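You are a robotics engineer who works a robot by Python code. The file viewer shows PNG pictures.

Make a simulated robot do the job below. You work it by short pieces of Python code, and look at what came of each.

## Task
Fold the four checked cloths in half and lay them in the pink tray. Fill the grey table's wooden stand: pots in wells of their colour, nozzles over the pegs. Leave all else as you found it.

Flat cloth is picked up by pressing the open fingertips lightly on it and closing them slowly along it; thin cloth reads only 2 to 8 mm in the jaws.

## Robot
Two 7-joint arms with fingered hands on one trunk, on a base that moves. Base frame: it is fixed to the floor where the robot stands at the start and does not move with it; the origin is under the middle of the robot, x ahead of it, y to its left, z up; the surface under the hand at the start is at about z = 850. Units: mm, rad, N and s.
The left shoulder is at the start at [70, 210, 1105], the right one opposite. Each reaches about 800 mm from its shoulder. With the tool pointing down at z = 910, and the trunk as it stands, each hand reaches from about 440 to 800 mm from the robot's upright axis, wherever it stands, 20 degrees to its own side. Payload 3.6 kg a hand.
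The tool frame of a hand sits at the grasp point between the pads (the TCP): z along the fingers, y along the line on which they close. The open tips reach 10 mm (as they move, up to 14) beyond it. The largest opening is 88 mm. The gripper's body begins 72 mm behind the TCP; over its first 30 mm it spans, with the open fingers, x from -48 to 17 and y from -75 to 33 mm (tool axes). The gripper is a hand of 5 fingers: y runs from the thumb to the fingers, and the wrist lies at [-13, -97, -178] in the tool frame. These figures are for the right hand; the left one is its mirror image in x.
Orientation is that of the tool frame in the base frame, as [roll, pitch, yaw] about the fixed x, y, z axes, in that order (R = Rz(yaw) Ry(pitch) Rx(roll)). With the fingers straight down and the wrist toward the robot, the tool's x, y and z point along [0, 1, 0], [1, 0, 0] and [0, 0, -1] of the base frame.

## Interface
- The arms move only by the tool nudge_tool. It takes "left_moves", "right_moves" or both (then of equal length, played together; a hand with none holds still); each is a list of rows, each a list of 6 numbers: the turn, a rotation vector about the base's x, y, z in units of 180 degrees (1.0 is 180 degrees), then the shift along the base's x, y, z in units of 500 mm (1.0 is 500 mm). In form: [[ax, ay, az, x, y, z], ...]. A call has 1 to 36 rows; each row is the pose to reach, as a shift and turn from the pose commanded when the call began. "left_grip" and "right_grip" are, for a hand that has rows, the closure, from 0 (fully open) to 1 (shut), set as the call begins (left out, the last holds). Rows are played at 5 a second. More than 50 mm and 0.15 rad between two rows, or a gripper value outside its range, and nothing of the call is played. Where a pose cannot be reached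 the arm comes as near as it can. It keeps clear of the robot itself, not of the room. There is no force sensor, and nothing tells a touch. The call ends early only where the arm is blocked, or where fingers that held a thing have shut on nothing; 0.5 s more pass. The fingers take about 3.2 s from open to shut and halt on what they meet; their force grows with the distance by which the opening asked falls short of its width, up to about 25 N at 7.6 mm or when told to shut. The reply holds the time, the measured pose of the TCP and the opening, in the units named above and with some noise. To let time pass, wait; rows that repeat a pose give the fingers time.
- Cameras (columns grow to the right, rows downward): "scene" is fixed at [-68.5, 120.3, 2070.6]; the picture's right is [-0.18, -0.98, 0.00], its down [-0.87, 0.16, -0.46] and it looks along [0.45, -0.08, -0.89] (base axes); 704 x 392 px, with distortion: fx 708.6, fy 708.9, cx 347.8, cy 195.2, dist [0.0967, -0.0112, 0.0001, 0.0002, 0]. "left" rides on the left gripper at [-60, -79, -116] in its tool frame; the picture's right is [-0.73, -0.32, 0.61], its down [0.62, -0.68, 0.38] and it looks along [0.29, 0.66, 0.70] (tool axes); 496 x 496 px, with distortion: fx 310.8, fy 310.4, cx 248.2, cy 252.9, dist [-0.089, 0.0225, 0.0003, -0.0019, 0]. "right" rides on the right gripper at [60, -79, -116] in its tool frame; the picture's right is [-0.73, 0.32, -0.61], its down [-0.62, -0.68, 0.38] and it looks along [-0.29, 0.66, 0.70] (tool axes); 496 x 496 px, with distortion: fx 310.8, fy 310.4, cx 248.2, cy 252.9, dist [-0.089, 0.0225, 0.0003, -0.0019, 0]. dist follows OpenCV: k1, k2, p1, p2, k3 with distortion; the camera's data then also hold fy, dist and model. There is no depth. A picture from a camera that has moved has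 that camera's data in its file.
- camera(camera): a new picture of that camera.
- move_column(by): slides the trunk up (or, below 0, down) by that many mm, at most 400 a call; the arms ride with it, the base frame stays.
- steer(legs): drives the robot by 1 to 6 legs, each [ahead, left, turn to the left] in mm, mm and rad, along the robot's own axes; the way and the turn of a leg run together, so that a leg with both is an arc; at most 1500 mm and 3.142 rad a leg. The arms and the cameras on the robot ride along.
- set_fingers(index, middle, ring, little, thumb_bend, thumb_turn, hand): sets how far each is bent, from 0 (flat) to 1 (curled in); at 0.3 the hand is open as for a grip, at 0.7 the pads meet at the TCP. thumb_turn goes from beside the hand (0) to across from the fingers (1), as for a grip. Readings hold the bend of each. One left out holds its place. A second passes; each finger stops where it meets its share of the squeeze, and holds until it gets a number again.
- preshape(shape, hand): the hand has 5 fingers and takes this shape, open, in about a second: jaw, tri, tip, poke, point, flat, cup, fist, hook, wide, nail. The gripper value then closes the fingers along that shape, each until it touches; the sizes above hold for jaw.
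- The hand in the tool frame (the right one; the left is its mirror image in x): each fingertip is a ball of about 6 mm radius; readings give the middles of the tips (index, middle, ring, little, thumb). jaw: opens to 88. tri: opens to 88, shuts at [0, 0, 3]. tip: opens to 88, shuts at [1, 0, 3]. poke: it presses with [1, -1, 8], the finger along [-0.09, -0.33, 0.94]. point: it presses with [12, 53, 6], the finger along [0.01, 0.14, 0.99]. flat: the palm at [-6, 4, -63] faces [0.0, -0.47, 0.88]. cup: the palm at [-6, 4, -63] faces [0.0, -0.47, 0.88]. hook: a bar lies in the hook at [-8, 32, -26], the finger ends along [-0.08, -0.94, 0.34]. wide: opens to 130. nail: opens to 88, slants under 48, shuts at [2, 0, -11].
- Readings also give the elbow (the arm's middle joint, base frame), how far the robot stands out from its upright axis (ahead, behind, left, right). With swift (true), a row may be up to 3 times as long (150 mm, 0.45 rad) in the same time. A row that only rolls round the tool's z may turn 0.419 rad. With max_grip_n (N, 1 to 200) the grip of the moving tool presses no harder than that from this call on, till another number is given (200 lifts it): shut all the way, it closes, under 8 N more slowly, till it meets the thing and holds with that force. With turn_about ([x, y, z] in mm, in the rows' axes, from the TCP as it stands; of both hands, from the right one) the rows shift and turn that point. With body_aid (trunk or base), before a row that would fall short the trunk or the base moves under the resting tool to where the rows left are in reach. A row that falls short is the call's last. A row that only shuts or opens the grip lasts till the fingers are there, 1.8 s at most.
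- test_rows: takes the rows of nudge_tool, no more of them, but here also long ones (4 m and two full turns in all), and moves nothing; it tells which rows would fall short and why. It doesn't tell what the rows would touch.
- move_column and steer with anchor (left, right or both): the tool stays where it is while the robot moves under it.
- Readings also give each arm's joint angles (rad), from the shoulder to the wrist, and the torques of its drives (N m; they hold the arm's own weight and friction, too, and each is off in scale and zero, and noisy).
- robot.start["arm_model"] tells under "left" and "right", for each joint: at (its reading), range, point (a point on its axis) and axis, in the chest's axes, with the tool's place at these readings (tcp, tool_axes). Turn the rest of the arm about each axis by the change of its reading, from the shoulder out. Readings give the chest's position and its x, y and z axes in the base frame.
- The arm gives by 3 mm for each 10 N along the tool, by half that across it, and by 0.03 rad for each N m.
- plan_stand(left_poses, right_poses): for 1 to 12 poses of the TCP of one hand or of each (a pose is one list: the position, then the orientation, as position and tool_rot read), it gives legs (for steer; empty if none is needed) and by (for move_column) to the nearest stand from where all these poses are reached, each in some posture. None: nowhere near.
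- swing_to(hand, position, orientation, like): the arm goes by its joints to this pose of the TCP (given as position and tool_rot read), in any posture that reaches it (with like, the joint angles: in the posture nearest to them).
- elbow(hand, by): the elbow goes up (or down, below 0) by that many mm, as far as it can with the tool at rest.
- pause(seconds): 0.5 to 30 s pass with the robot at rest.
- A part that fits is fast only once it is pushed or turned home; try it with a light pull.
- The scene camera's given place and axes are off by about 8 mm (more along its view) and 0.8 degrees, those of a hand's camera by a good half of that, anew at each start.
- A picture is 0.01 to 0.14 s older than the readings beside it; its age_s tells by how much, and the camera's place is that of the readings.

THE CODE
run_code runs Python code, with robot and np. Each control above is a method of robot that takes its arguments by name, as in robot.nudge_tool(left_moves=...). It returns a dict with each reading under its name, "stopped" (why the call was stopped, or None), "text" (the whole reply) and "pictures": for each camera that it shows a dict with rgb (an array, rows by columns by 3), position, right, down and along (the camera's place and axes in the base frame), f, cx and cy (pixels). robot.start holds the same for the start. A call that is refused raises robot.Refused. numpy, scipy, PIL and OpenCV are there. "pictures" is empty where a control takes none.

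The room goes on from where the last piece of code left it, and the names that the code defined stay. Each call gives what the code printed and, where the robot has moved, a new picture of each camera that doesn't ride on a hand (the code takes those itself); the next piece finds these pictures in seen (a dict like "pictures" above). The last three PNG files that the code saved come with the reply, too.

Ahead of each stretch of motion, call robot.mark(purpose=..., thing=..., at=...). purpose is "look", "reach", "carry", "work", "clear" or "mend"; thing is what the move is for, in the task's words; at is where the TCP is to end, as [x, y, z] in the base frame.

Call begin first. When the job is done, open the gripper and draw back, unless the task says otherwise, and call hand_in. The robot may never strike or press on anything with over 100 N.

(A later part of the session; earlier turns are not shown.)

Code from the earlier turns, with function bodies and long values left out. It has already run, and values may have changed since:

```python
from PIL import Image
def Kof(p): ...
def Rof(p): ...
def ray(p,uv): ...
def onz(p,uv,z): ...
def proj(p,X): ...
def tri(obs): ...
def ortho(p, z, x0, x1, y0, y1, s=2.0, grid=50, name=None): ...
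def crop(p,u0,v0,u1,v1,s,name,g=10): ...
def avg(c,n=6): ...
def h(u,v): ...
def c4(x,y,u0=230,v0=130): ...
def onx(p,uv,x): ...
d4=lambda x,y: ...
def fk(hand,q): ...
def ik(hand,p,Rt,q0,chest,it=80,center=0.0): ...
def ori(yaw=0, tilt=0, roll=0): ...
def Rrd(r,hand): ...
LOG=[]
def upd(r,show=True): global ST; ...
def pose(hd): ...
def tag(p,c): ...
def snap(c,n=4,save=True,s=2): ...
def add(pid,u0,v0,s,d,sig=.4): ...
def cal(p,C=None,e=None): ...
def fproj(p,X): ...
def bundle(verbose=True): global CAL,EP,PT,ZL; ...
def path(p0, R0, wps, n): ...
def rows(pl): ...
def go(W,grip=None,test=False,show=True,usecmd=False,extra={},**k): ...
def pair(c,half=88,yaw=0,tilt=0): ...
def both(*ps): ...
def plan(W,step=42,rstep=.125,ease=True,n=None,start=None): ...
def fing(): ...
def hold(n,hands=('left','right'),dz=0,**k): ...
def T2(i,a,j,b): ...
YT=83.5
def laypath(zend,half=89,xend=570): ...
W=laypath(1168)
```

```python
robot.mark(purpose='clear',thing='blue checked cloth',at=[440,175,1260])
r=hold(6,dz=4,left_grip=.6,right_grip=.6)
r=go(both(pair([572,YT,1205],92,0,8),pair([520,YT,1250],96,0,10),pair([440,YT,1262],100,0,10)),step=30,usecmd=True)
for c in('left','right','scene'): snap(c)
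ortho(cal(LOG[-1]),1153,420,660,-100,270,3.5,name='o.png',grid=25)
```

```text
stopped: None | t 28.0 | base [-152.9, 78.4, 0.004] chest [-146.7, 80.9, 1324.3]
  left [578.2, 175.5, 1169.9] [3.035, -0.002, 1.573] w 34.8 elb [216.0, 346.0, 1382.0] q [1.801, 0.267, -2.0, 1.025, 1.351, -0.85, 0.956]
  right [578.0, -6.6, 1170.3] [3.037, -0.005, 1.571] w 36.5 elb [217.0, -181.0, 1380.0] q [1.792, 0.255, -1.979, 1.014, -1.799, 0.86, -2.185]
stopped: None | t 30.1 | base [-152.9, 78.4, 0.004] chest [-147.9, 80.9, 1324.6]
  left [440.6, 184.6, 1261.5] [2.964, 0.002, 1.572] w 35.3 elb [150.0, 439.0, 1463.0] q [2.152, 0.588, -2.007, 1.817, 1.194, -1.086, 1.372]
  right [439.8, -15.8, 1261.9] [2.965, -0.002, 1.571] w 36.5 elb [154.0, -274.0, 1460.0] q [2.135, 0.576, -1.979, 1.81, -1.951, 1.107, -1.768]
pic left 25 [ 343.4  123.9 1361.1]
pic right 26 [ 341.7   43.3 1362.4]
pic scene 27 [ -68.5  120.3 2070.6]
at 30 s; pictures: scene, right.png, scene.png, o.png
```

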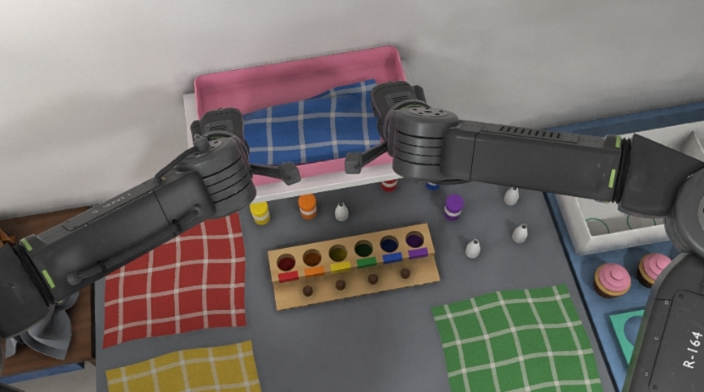

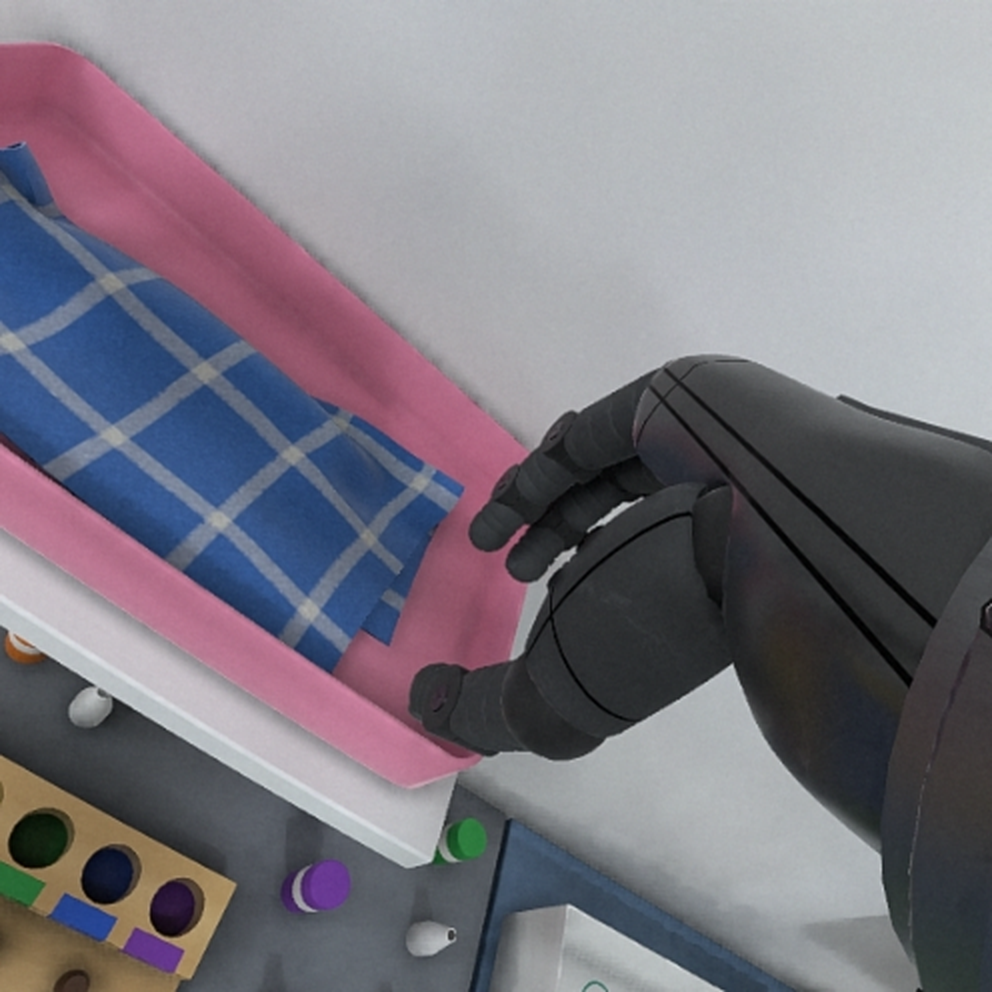

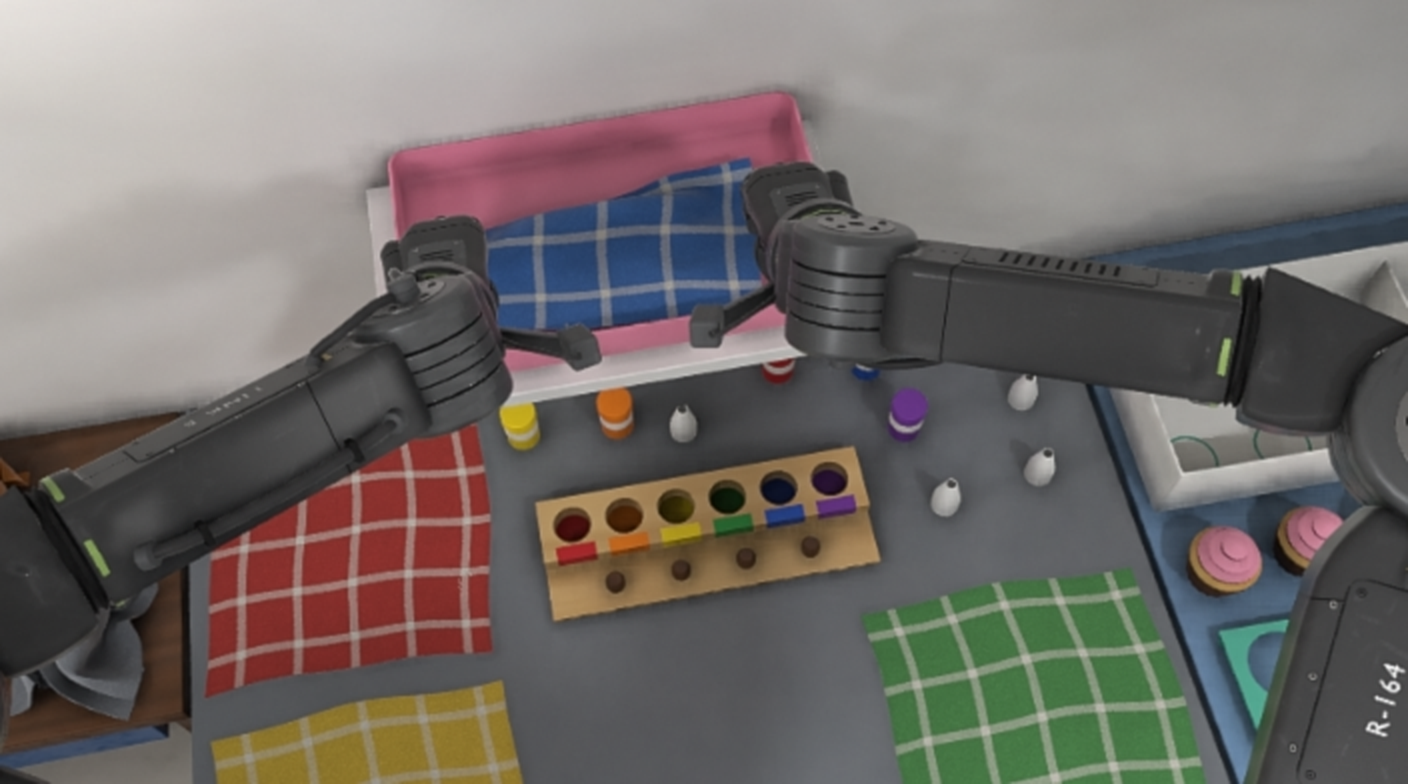

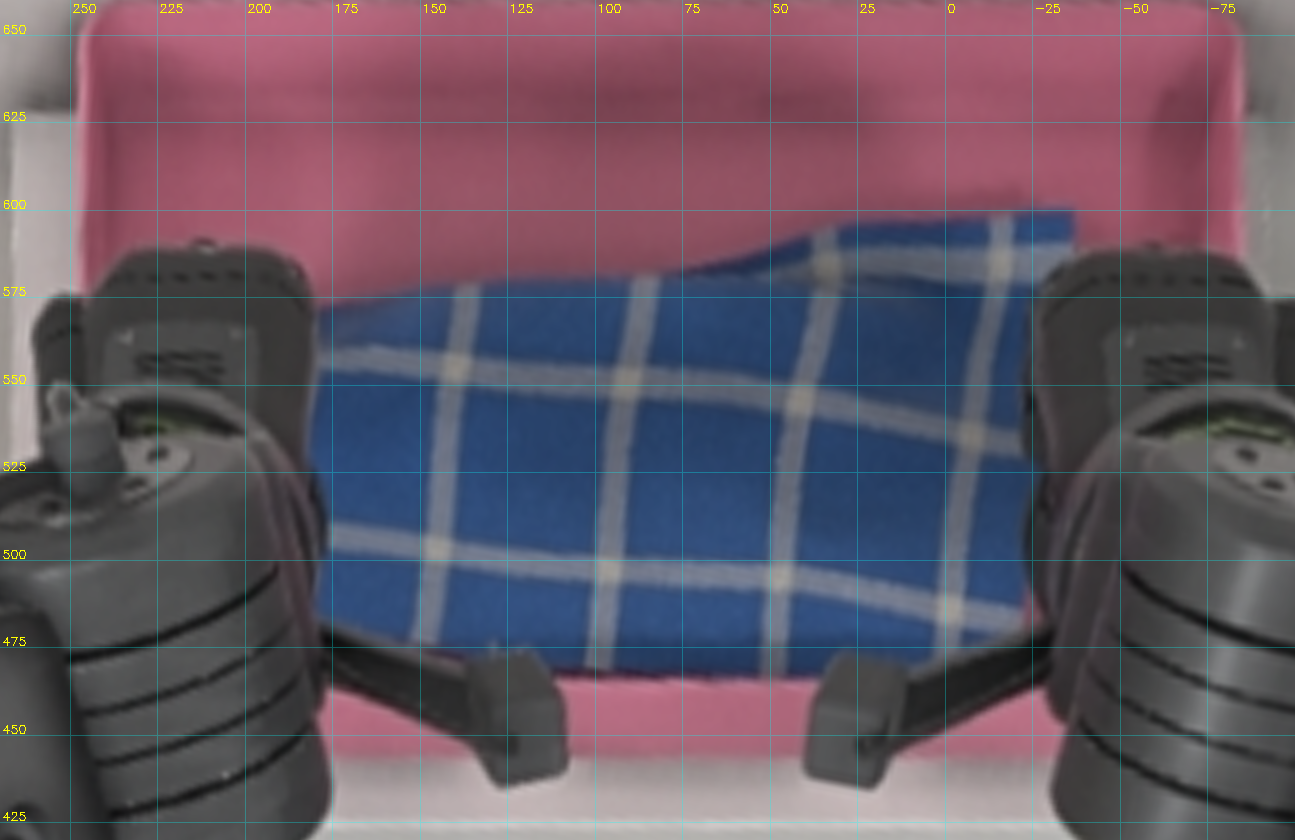

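```python
ortho(cal(LOG[25]),1153,420,660,-100,270,3.5,name='o.png',grid=25)
ortho(cal(LOG[26]),1153,420,660,-100,270,3.5,name='c.png',grid=25)
crop(LOG[25],200,100,496,400,4,'d.png',0)
```

```text
at 30 s; pictures: o.png, c.png, d.png
```

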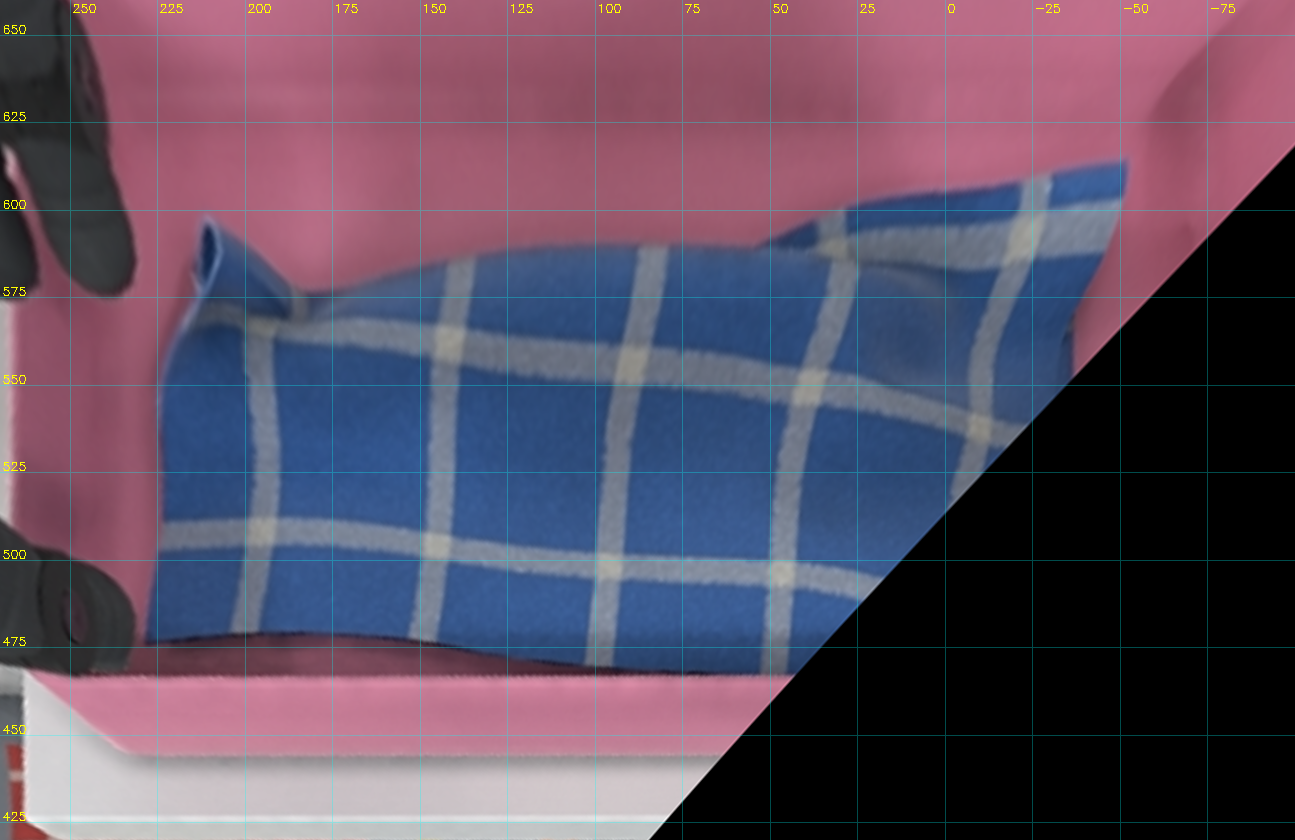

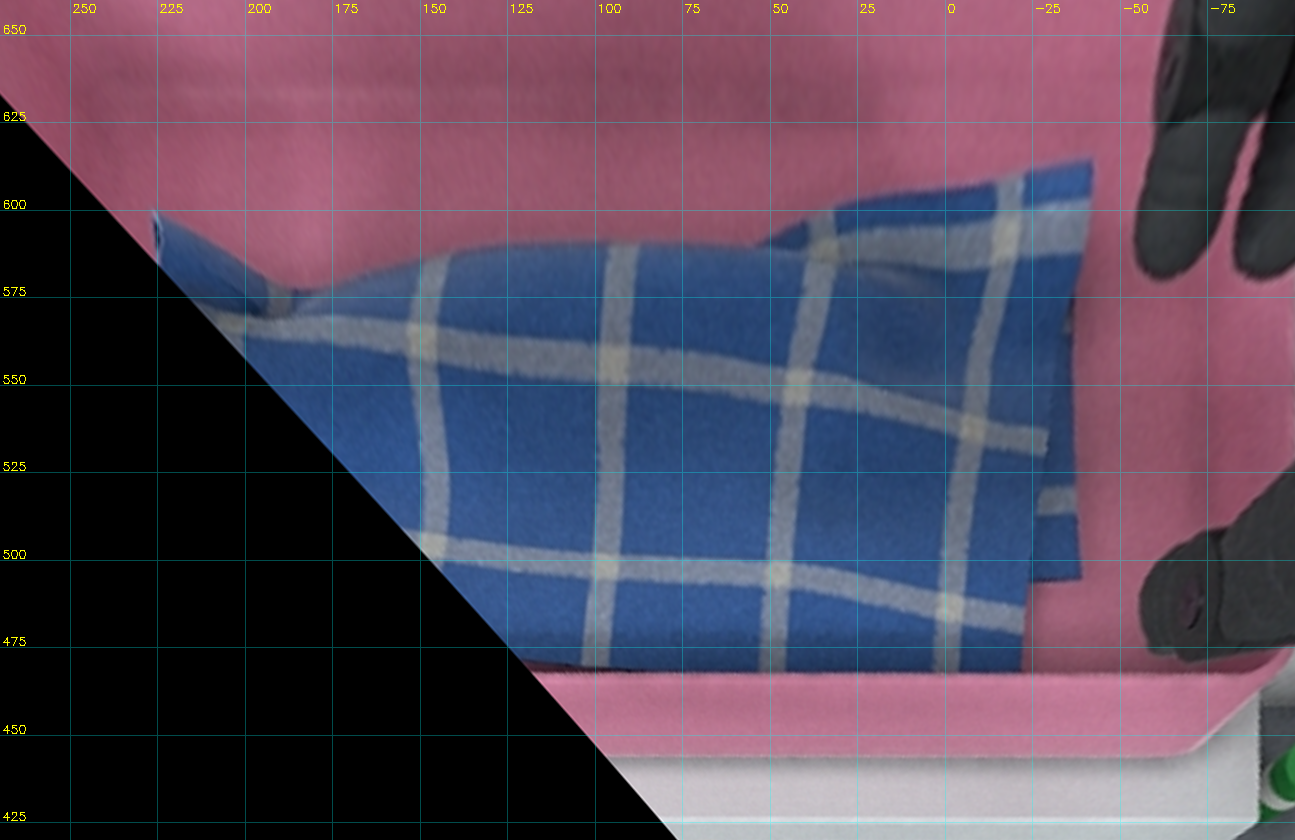

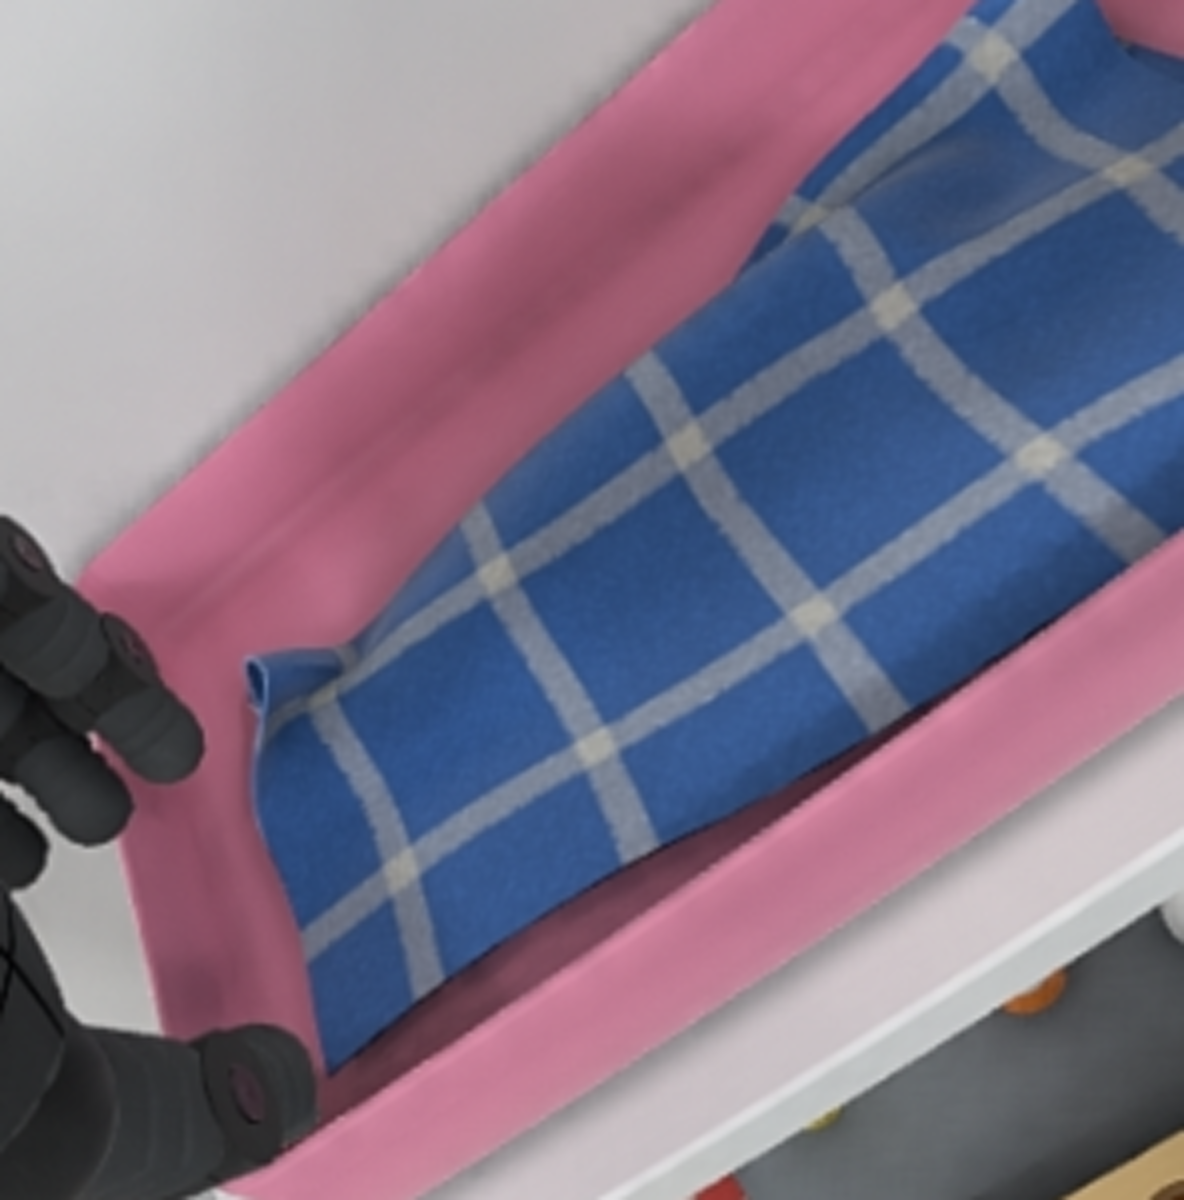

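```python
ortho(cal(LOG[24]),1153,420,660,-100,270,3.5,name='o.png',grid=25)
a=ortho(cal(LOG[10]),850.5,40,340,-70,230,2.3,grid=25);b=ortho(cal(LOG[11]),850.5,40,340,-70,230,2.3,grid=25)
Image.fromarray(np.hstack([a,b])).save('c.png')
a=ortho(cal(LOG[19]),1153,420,660,-100,270,1.9,grid=25);b=ortho(cal(LOG[20]),1153,420,660,-100,270,1.9,grid=25)
c=ortho(cal(LOG[22]),1153,420,660,-100,270,1.9,grid=25);d=ortho(cal(LOG[23]),1153,420,660,-100,270,1.9,grid=25)
Image.fromarray(np.vstack([np.hstack([a,b]),np.hstack([c,d])])).save('d.png')
for a,b in [((338+0,0),(0,0))][:0]: pass
def T4(a,b): return tri([(cal(LOG[25]),c4(*a,200,100)),(cal(LOG[26]),h(*b))])
print(T4((497,575),(113,283)),T4((688,443),(207,374)),T4((891,308),(292,454)),T4((1128,171),(369,541)),T4((596,749),(8,342)),T4((815,615),(117,436)),T4((1041,455),(219,522)),T4((993,55),(420,482)),T4((255,660),(17,146)),sep='\n')
```

```text
(array([ 544.14,  139.81, 1170.72]), [0.3, 0.3])
(array([ 544.77,   90.73, 1164.18]), [0.3, 0.3])
(array([ 541.08,   42.44, 1161.63]), [0.0, 0.0])
(array([ 536.34,   -9.07, 1153.58]), [0.6, 0.6])
(array([ 500.51,  144.96, 1157.01]), [0.1, 0.1])
(array([ 497.6 ,   95.95, 1154.38]), [0.4, 0.4])
(array([ 494.98,   47.07, 1154.01]), [0.4, 0.4])
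(array([ 575.49,  -13.5 , 1167.24]), [0.0, 0.0])
(array([ 548.96,  192.3 , 1191.06]), [0.6, 0.6])
at 30 s; pictures: o.png, c.png, d.png
```

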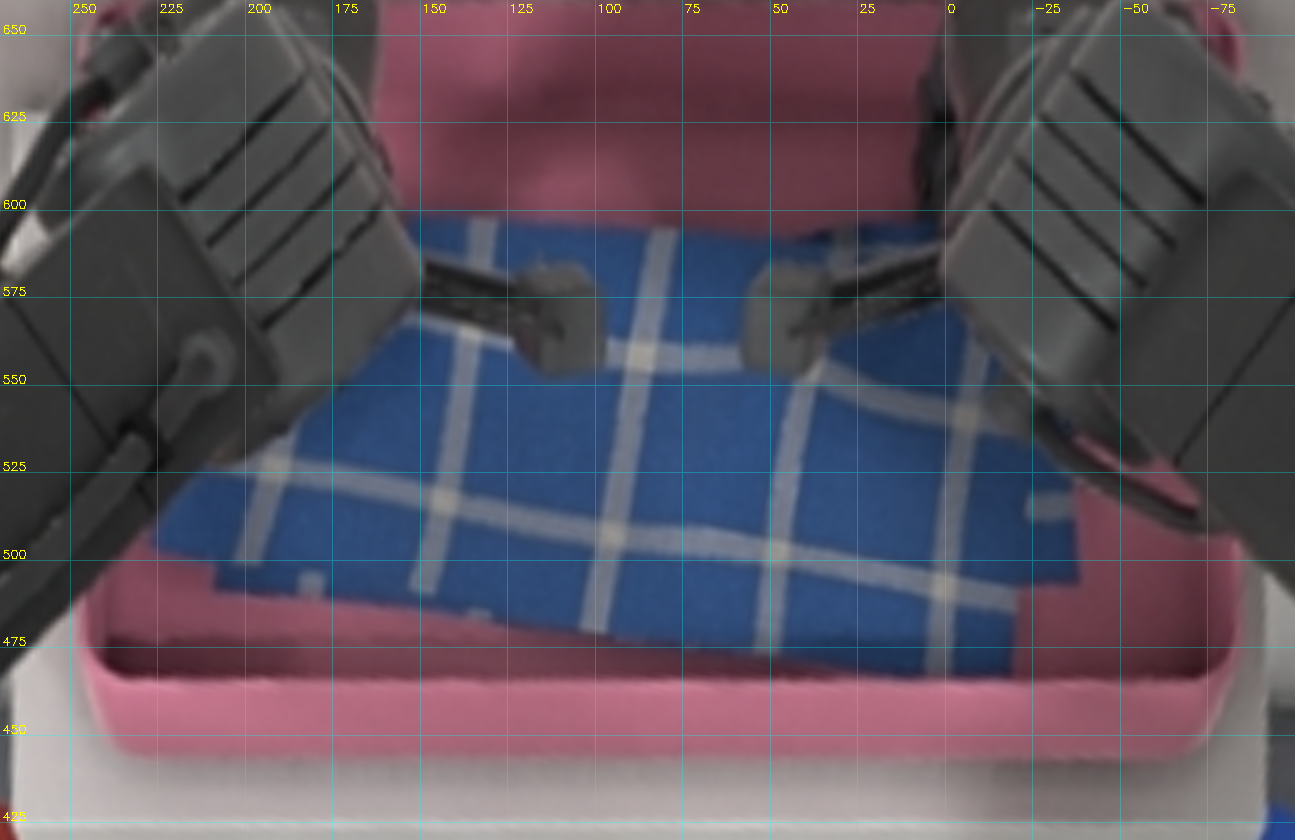

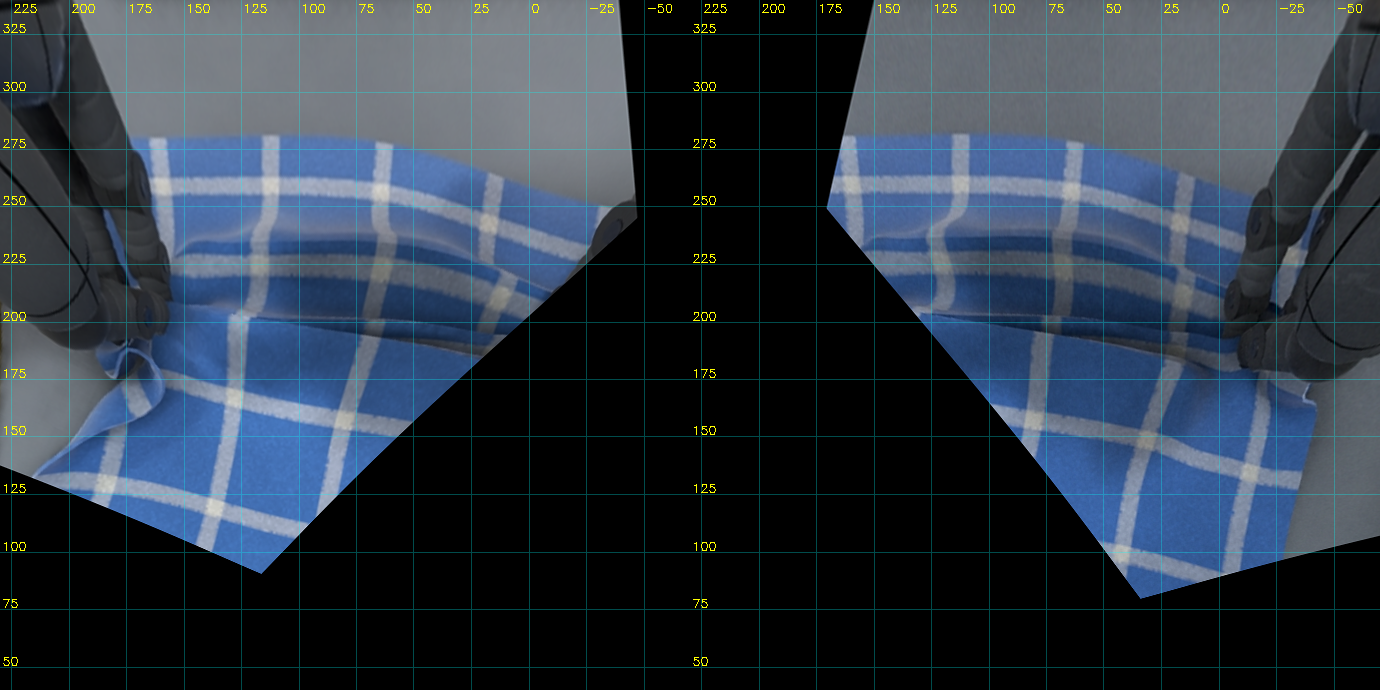

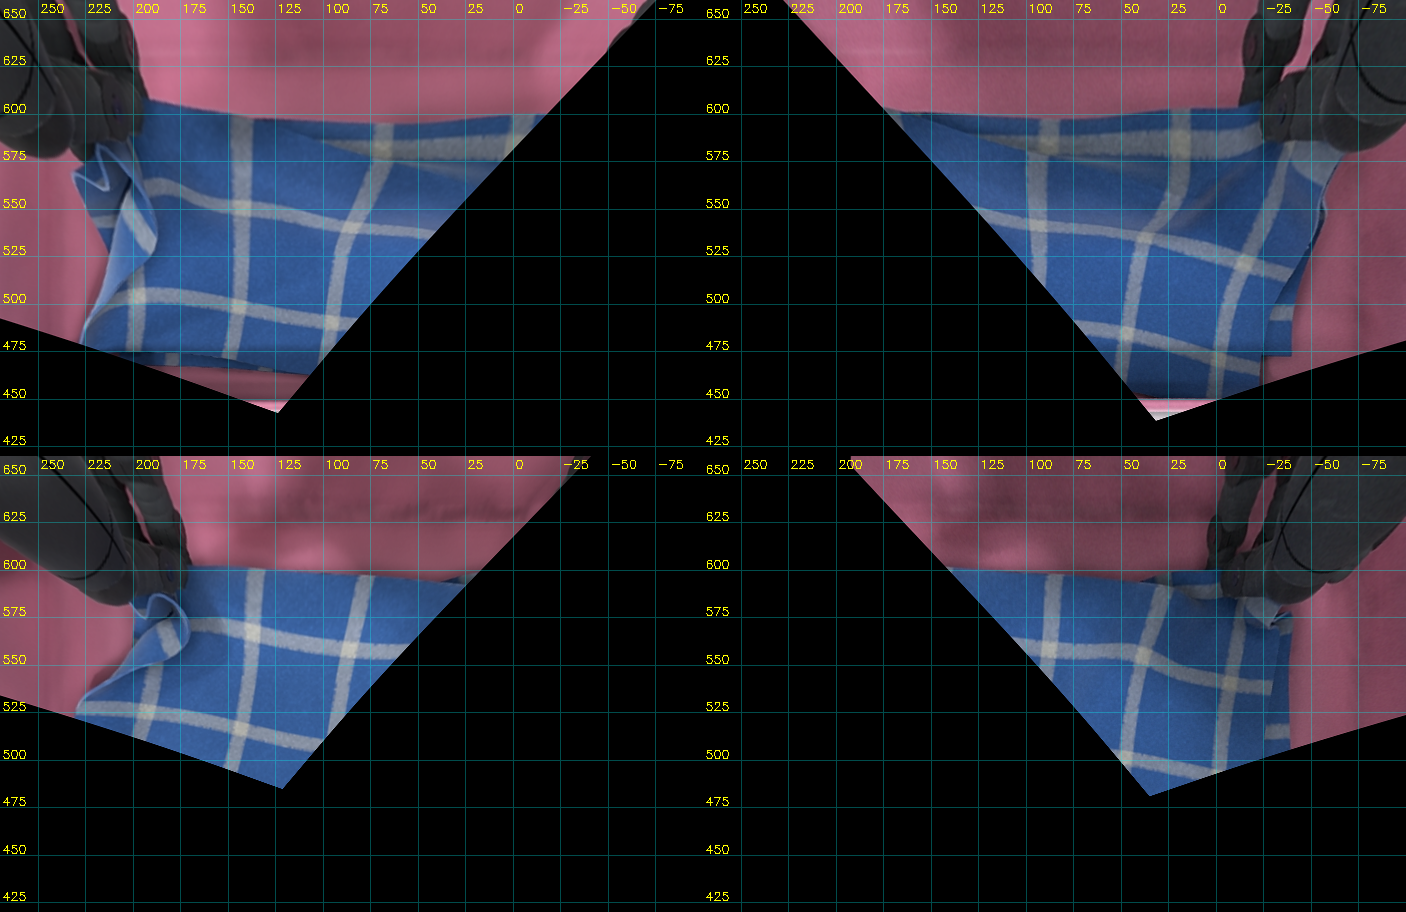

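```python
robot.mark(purpose='mend',thing='blue checked cloth',at=[540,-14,1163])
O=ori(0,4)
W={'left':[([500,177,1215],O),([514,176,1180],O),([514,176,1163],O)],'right':[([500,1,1215],O),([512,2,1180],O),([512,2,1163],O)]}
r=go(W,grip={'left':.9,'right':.9},step=18)
fing()
for c in('left','right'): snap(c)
```

```text
stopped: None | t 32.6 | base [-152.9, 78.4, 0.004] chest [-149.3, 80.8, 1324.9]
  left [512.1, 175.9, 1165.9] [3.072, 0.002, 1.572] w 8.9 elb [198.0, 389.0, 1407.0] q [1.902, 0.407, -2.054, 1.41, 1.248, -0.915, 1.206]
  right [510.8, 1.8, 1165.4] [3.074, 0.0, 1.571] w 10.3 elb [203.0, -217.9, 1401.0] q [1.873, 0.379, -2.005, 1.395, -1.916, 0.953, -1.929]
left tips [[-5.1, 10.6, 2.9], [9.0, 10.3, 2.8], [22.2, 11.3, -0.4], [35.9, 12.6, -10.2], [0.2, -9.2, 2.4]] bend [0.66, 0.66, 0.66, 0.66, 0.66, 1.0] tq [11.44, -0.27, 3.84, -0.88, 0.02, 0.05, -0.16]
    world z [1163.75 1163.81 1167.04 1176.88 1162.87]
right tips [[4.5, 10.0, 3.0], [-9.2, 9.2, 3.1], [-22.4, 11.1, -0.5], [-35.9, 13.0, -10.1], [-0.3, -10.0, 1.7]] bend [0.66, 0.66, 0.66, 0.65, 0.65, 1.0] tq [13.91, -0.46, 4.22, -1.74, -0.02, -0.08, -0.01]
    world z [1163.08 1162.93 1166.65 1176.35 1163.03]
pic left 28 [ 426.2  115.2 1275.6]
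pic right 29 [ 424.1   61.  1276. ]
at 33 s; pictures: scene, left.png, right.png
```

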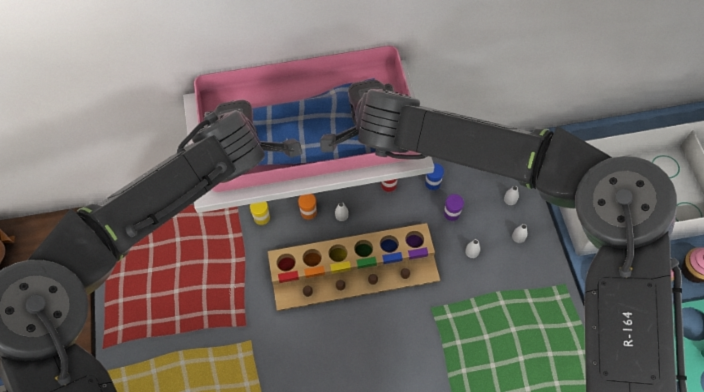

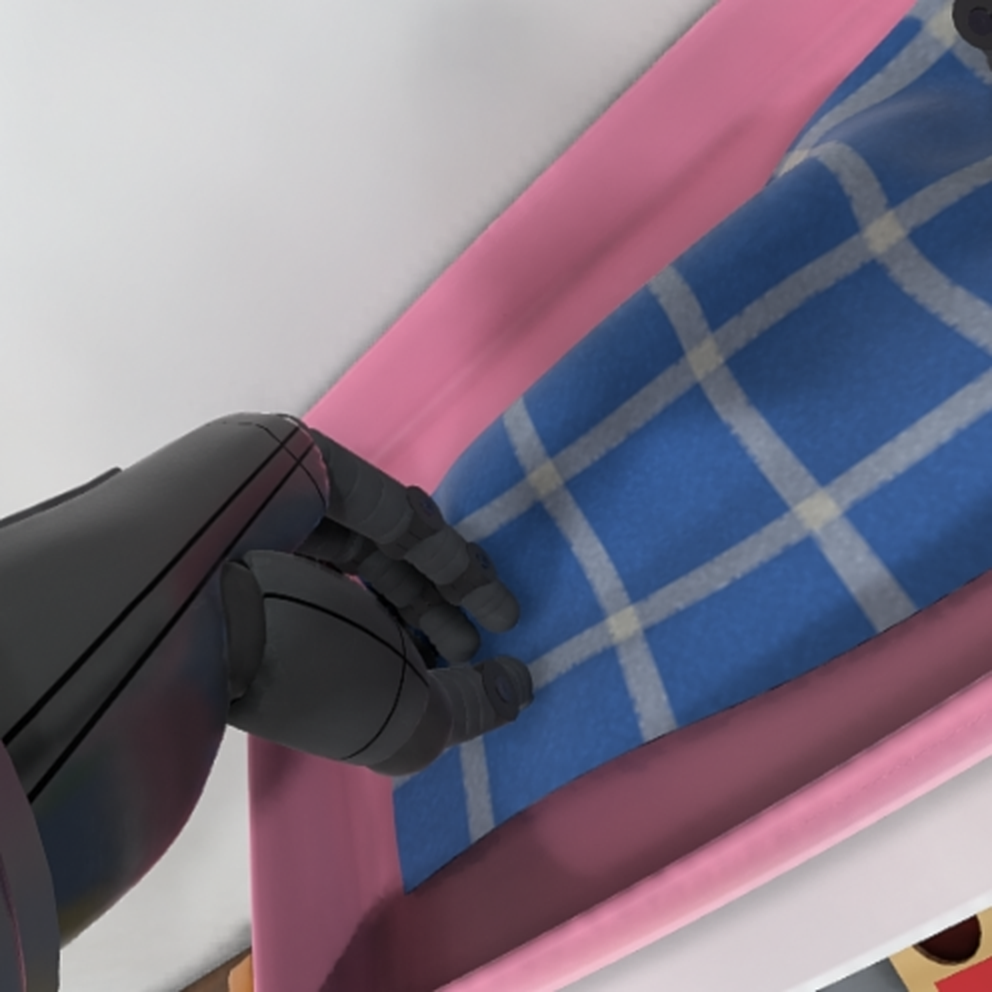

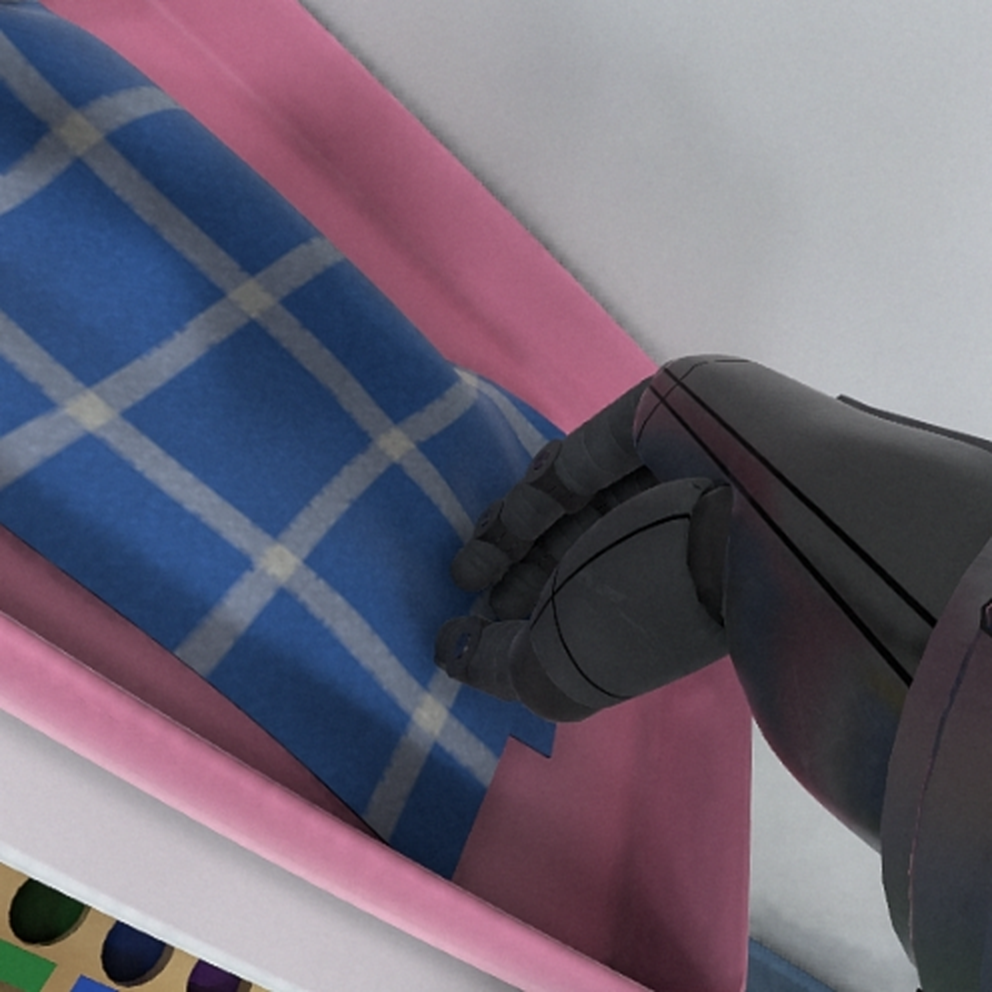

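```python
W={'left':[([522,168,1164.3],O)],'right':[([526,-5,1164.2],O)]}
r=go(W,step=5,usecmd=True)
fing()
for c in('left','right'): snap(c,save=False)
a=ortho(cal(LOG[-2]),1155,420,660,-100,270,3,grid=25,name='c.png');b=ortho(cal(LOG[-1]),1155,420,660,-100,270,3,grid=25,name='d.png')
ortho(cal(LOG[29]),1155,420,660,-100,270,3,grid=25,name='o.png')
```

```text
stopped: None | t 34.2 | base [-152.9, 78.4, 0.004] chest [-149.7, 81.6, 1324.7]
  left [520.0, 168.2, 1167.0] [3.073, 0.0, 1.571] w 8.9 elb [203.0, 378.0, 1404.0] q [1.887, 0.37, -2.04, 1.349, 1.271, -0.918, 1.175]
  right [524.5, -4.4, 1165.8] [3.075, 0.0, 1.571] w 8.2 elb [205.0, -215.0, 1396.0] q [1.854, 0.368, -1.998, 1.319, -1.885, 0.934, -1.997]
left tips [[-5.1, 10.6, 2.9], [9.2, 10.9, 3.0], [22.2, 11.3, -0.4], [35.9, 12.6, -10.2], [1.0, -11.5, 2.7]] bend [0.67, 0.66, 0.66, 0.66, 0.66, 1.0] tq [12.41, -0.44, 4.85, -0.52, -0.19, 0.57, -0.03]
    world z [1164.83 1164.75 1168.17 1178.04 1163.52]
right tips [[4.5, 10.0, 3.0], [-9.2, 9.2, 3.1], [-22.4, 11.1, -0.5], [-35.9, 13.0, -10.1], [0.5, -9.0, 1.4]] bend [0.66, 0.66, 0.66, 0.65, 0.66, 1.0] tq [16.55, 0.47, 3.99, -1.87, -0.36, 0.03, 0.04]
    world z [1163.47 1163.32 1167.04 1176.74 1163.8 ]
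pic left 30 [ 434.8   106.88 1276.28]
pic right 31 [ 438.8   54.1 1276.3]
at 36 s; pictures: scene, c.png, d.png, o.png
```

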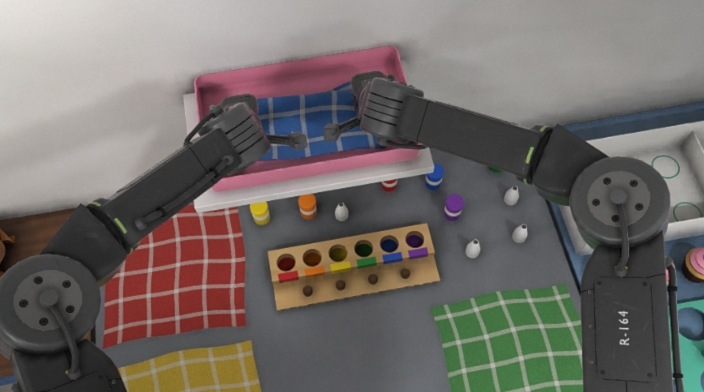

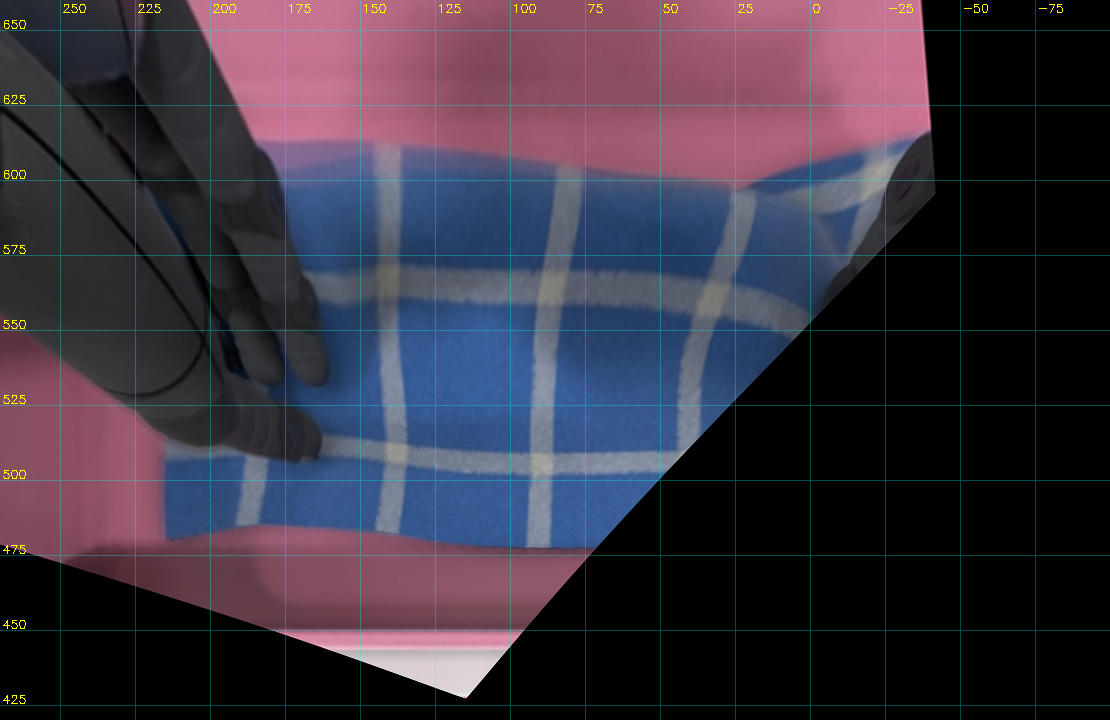

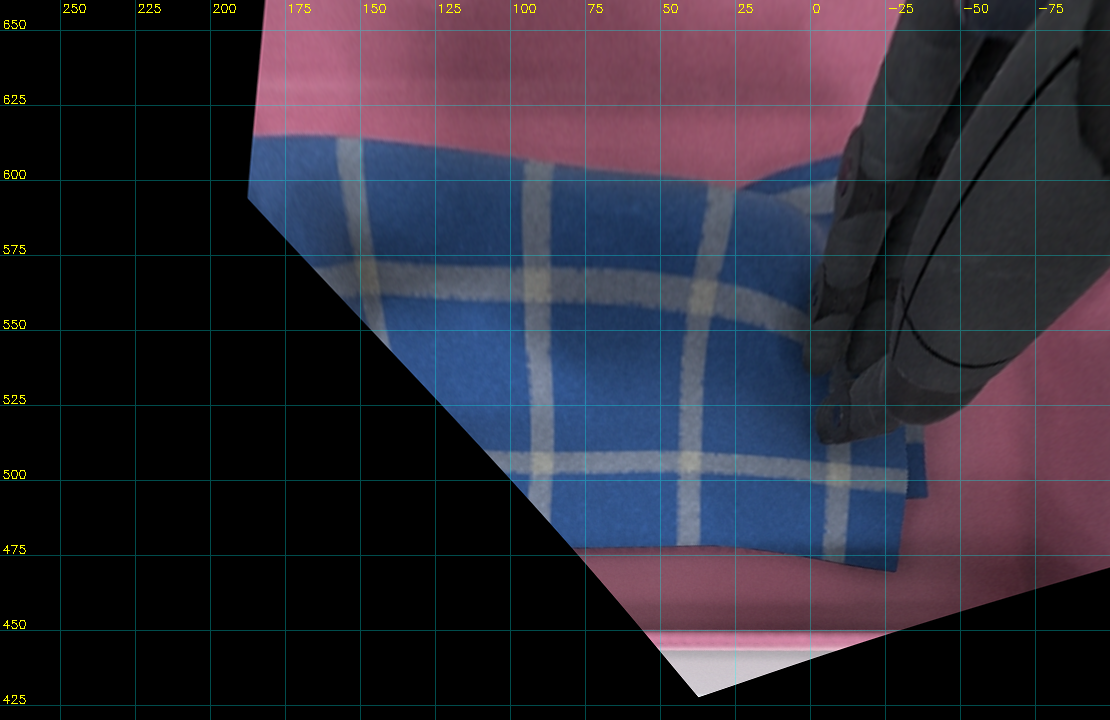

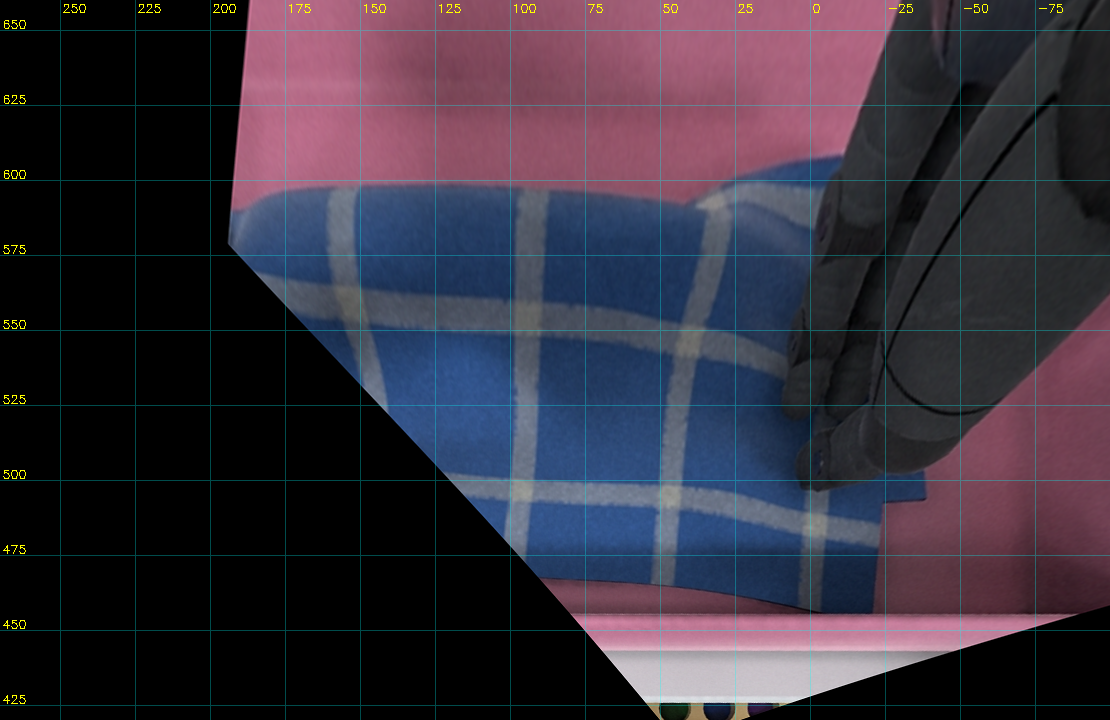

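```python
W={'left':[([533,162,1164.5],O)],'right':[([548,-13,1164.2],O)]}
r=go(W,step=7,usecmd=True)
robot.mark(purpose='clear',thing='blue checked cloth',at=[440,175,1260])
W={'left':[([535,164,1195],O),([505,178,1245],ori(0,8)),([420,184,1262],ori(0,10))],'right':[([548,-13,1195],O),([510,-14,1245],ori(0,8)),([420,-16,1262],ori(0,10))]}
r=go(W,step=30,usecmd=True)
for c in('left','right'): snap(c,save=False)
a=ortho(cal(LOG[-2]),1155,420,660,-100,270,3,grid=25,name='c.png');b=ortho(cal(LOG[-1]),1155,420,660,-100,270,3,grid=25,name='d.png')
crop(LOG[-2],200,60,496,400,3,'o.png',0)
```

```text
stopped: None | t 37.2 | base [-152.9, 78.4, 0.004] chest [-148.7, 81.3, 1324.7]
  left [531.9, 162.0, 1165.8] [3.072, 0.0, 1.573] w 9.4 elb [208.0, 367.0, 1399.0] q [1.864, 0.333, -2.026, 1.276, 1.286, -0.911, 1.138]
  right [546.3, -12.7, 1166.1] [3.077, -0.002, 1.569] w 8.2 elb [210.0, -206.0, 1388.0] q [1.822, 0.339, -1.981, 1.194, -1.836, 0.911, -2.1]
stopped: None | t 39.8 | base [-152.9, 78.4, 0.004] chest [-147.8, 81.0, 1324.2]
  left [419.4, 183.8, 1262.0] [2.969, 0.0, 1.571] w 6.7 elb [142.0, 445.0, 1469.0] q [2.19, 0.609, -2.019, 1.902, 1.197, -1.11, 1.421]
  right [420.1, -16.2, 1261.5] [2.972, -0.002, 1.569] w 9.6 elb [148.0, -281.0, 1463.0] q [2.157, 0.602, -1.977, 1.89, -1.955, 1.138, -1.726]
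pic left 32 [ 322.6  122.9 1362. ]
pic right 33 [ 322.7   43.1 1362.6]
at 40 s; pictures: scene, c.png, d.png, o.png
```

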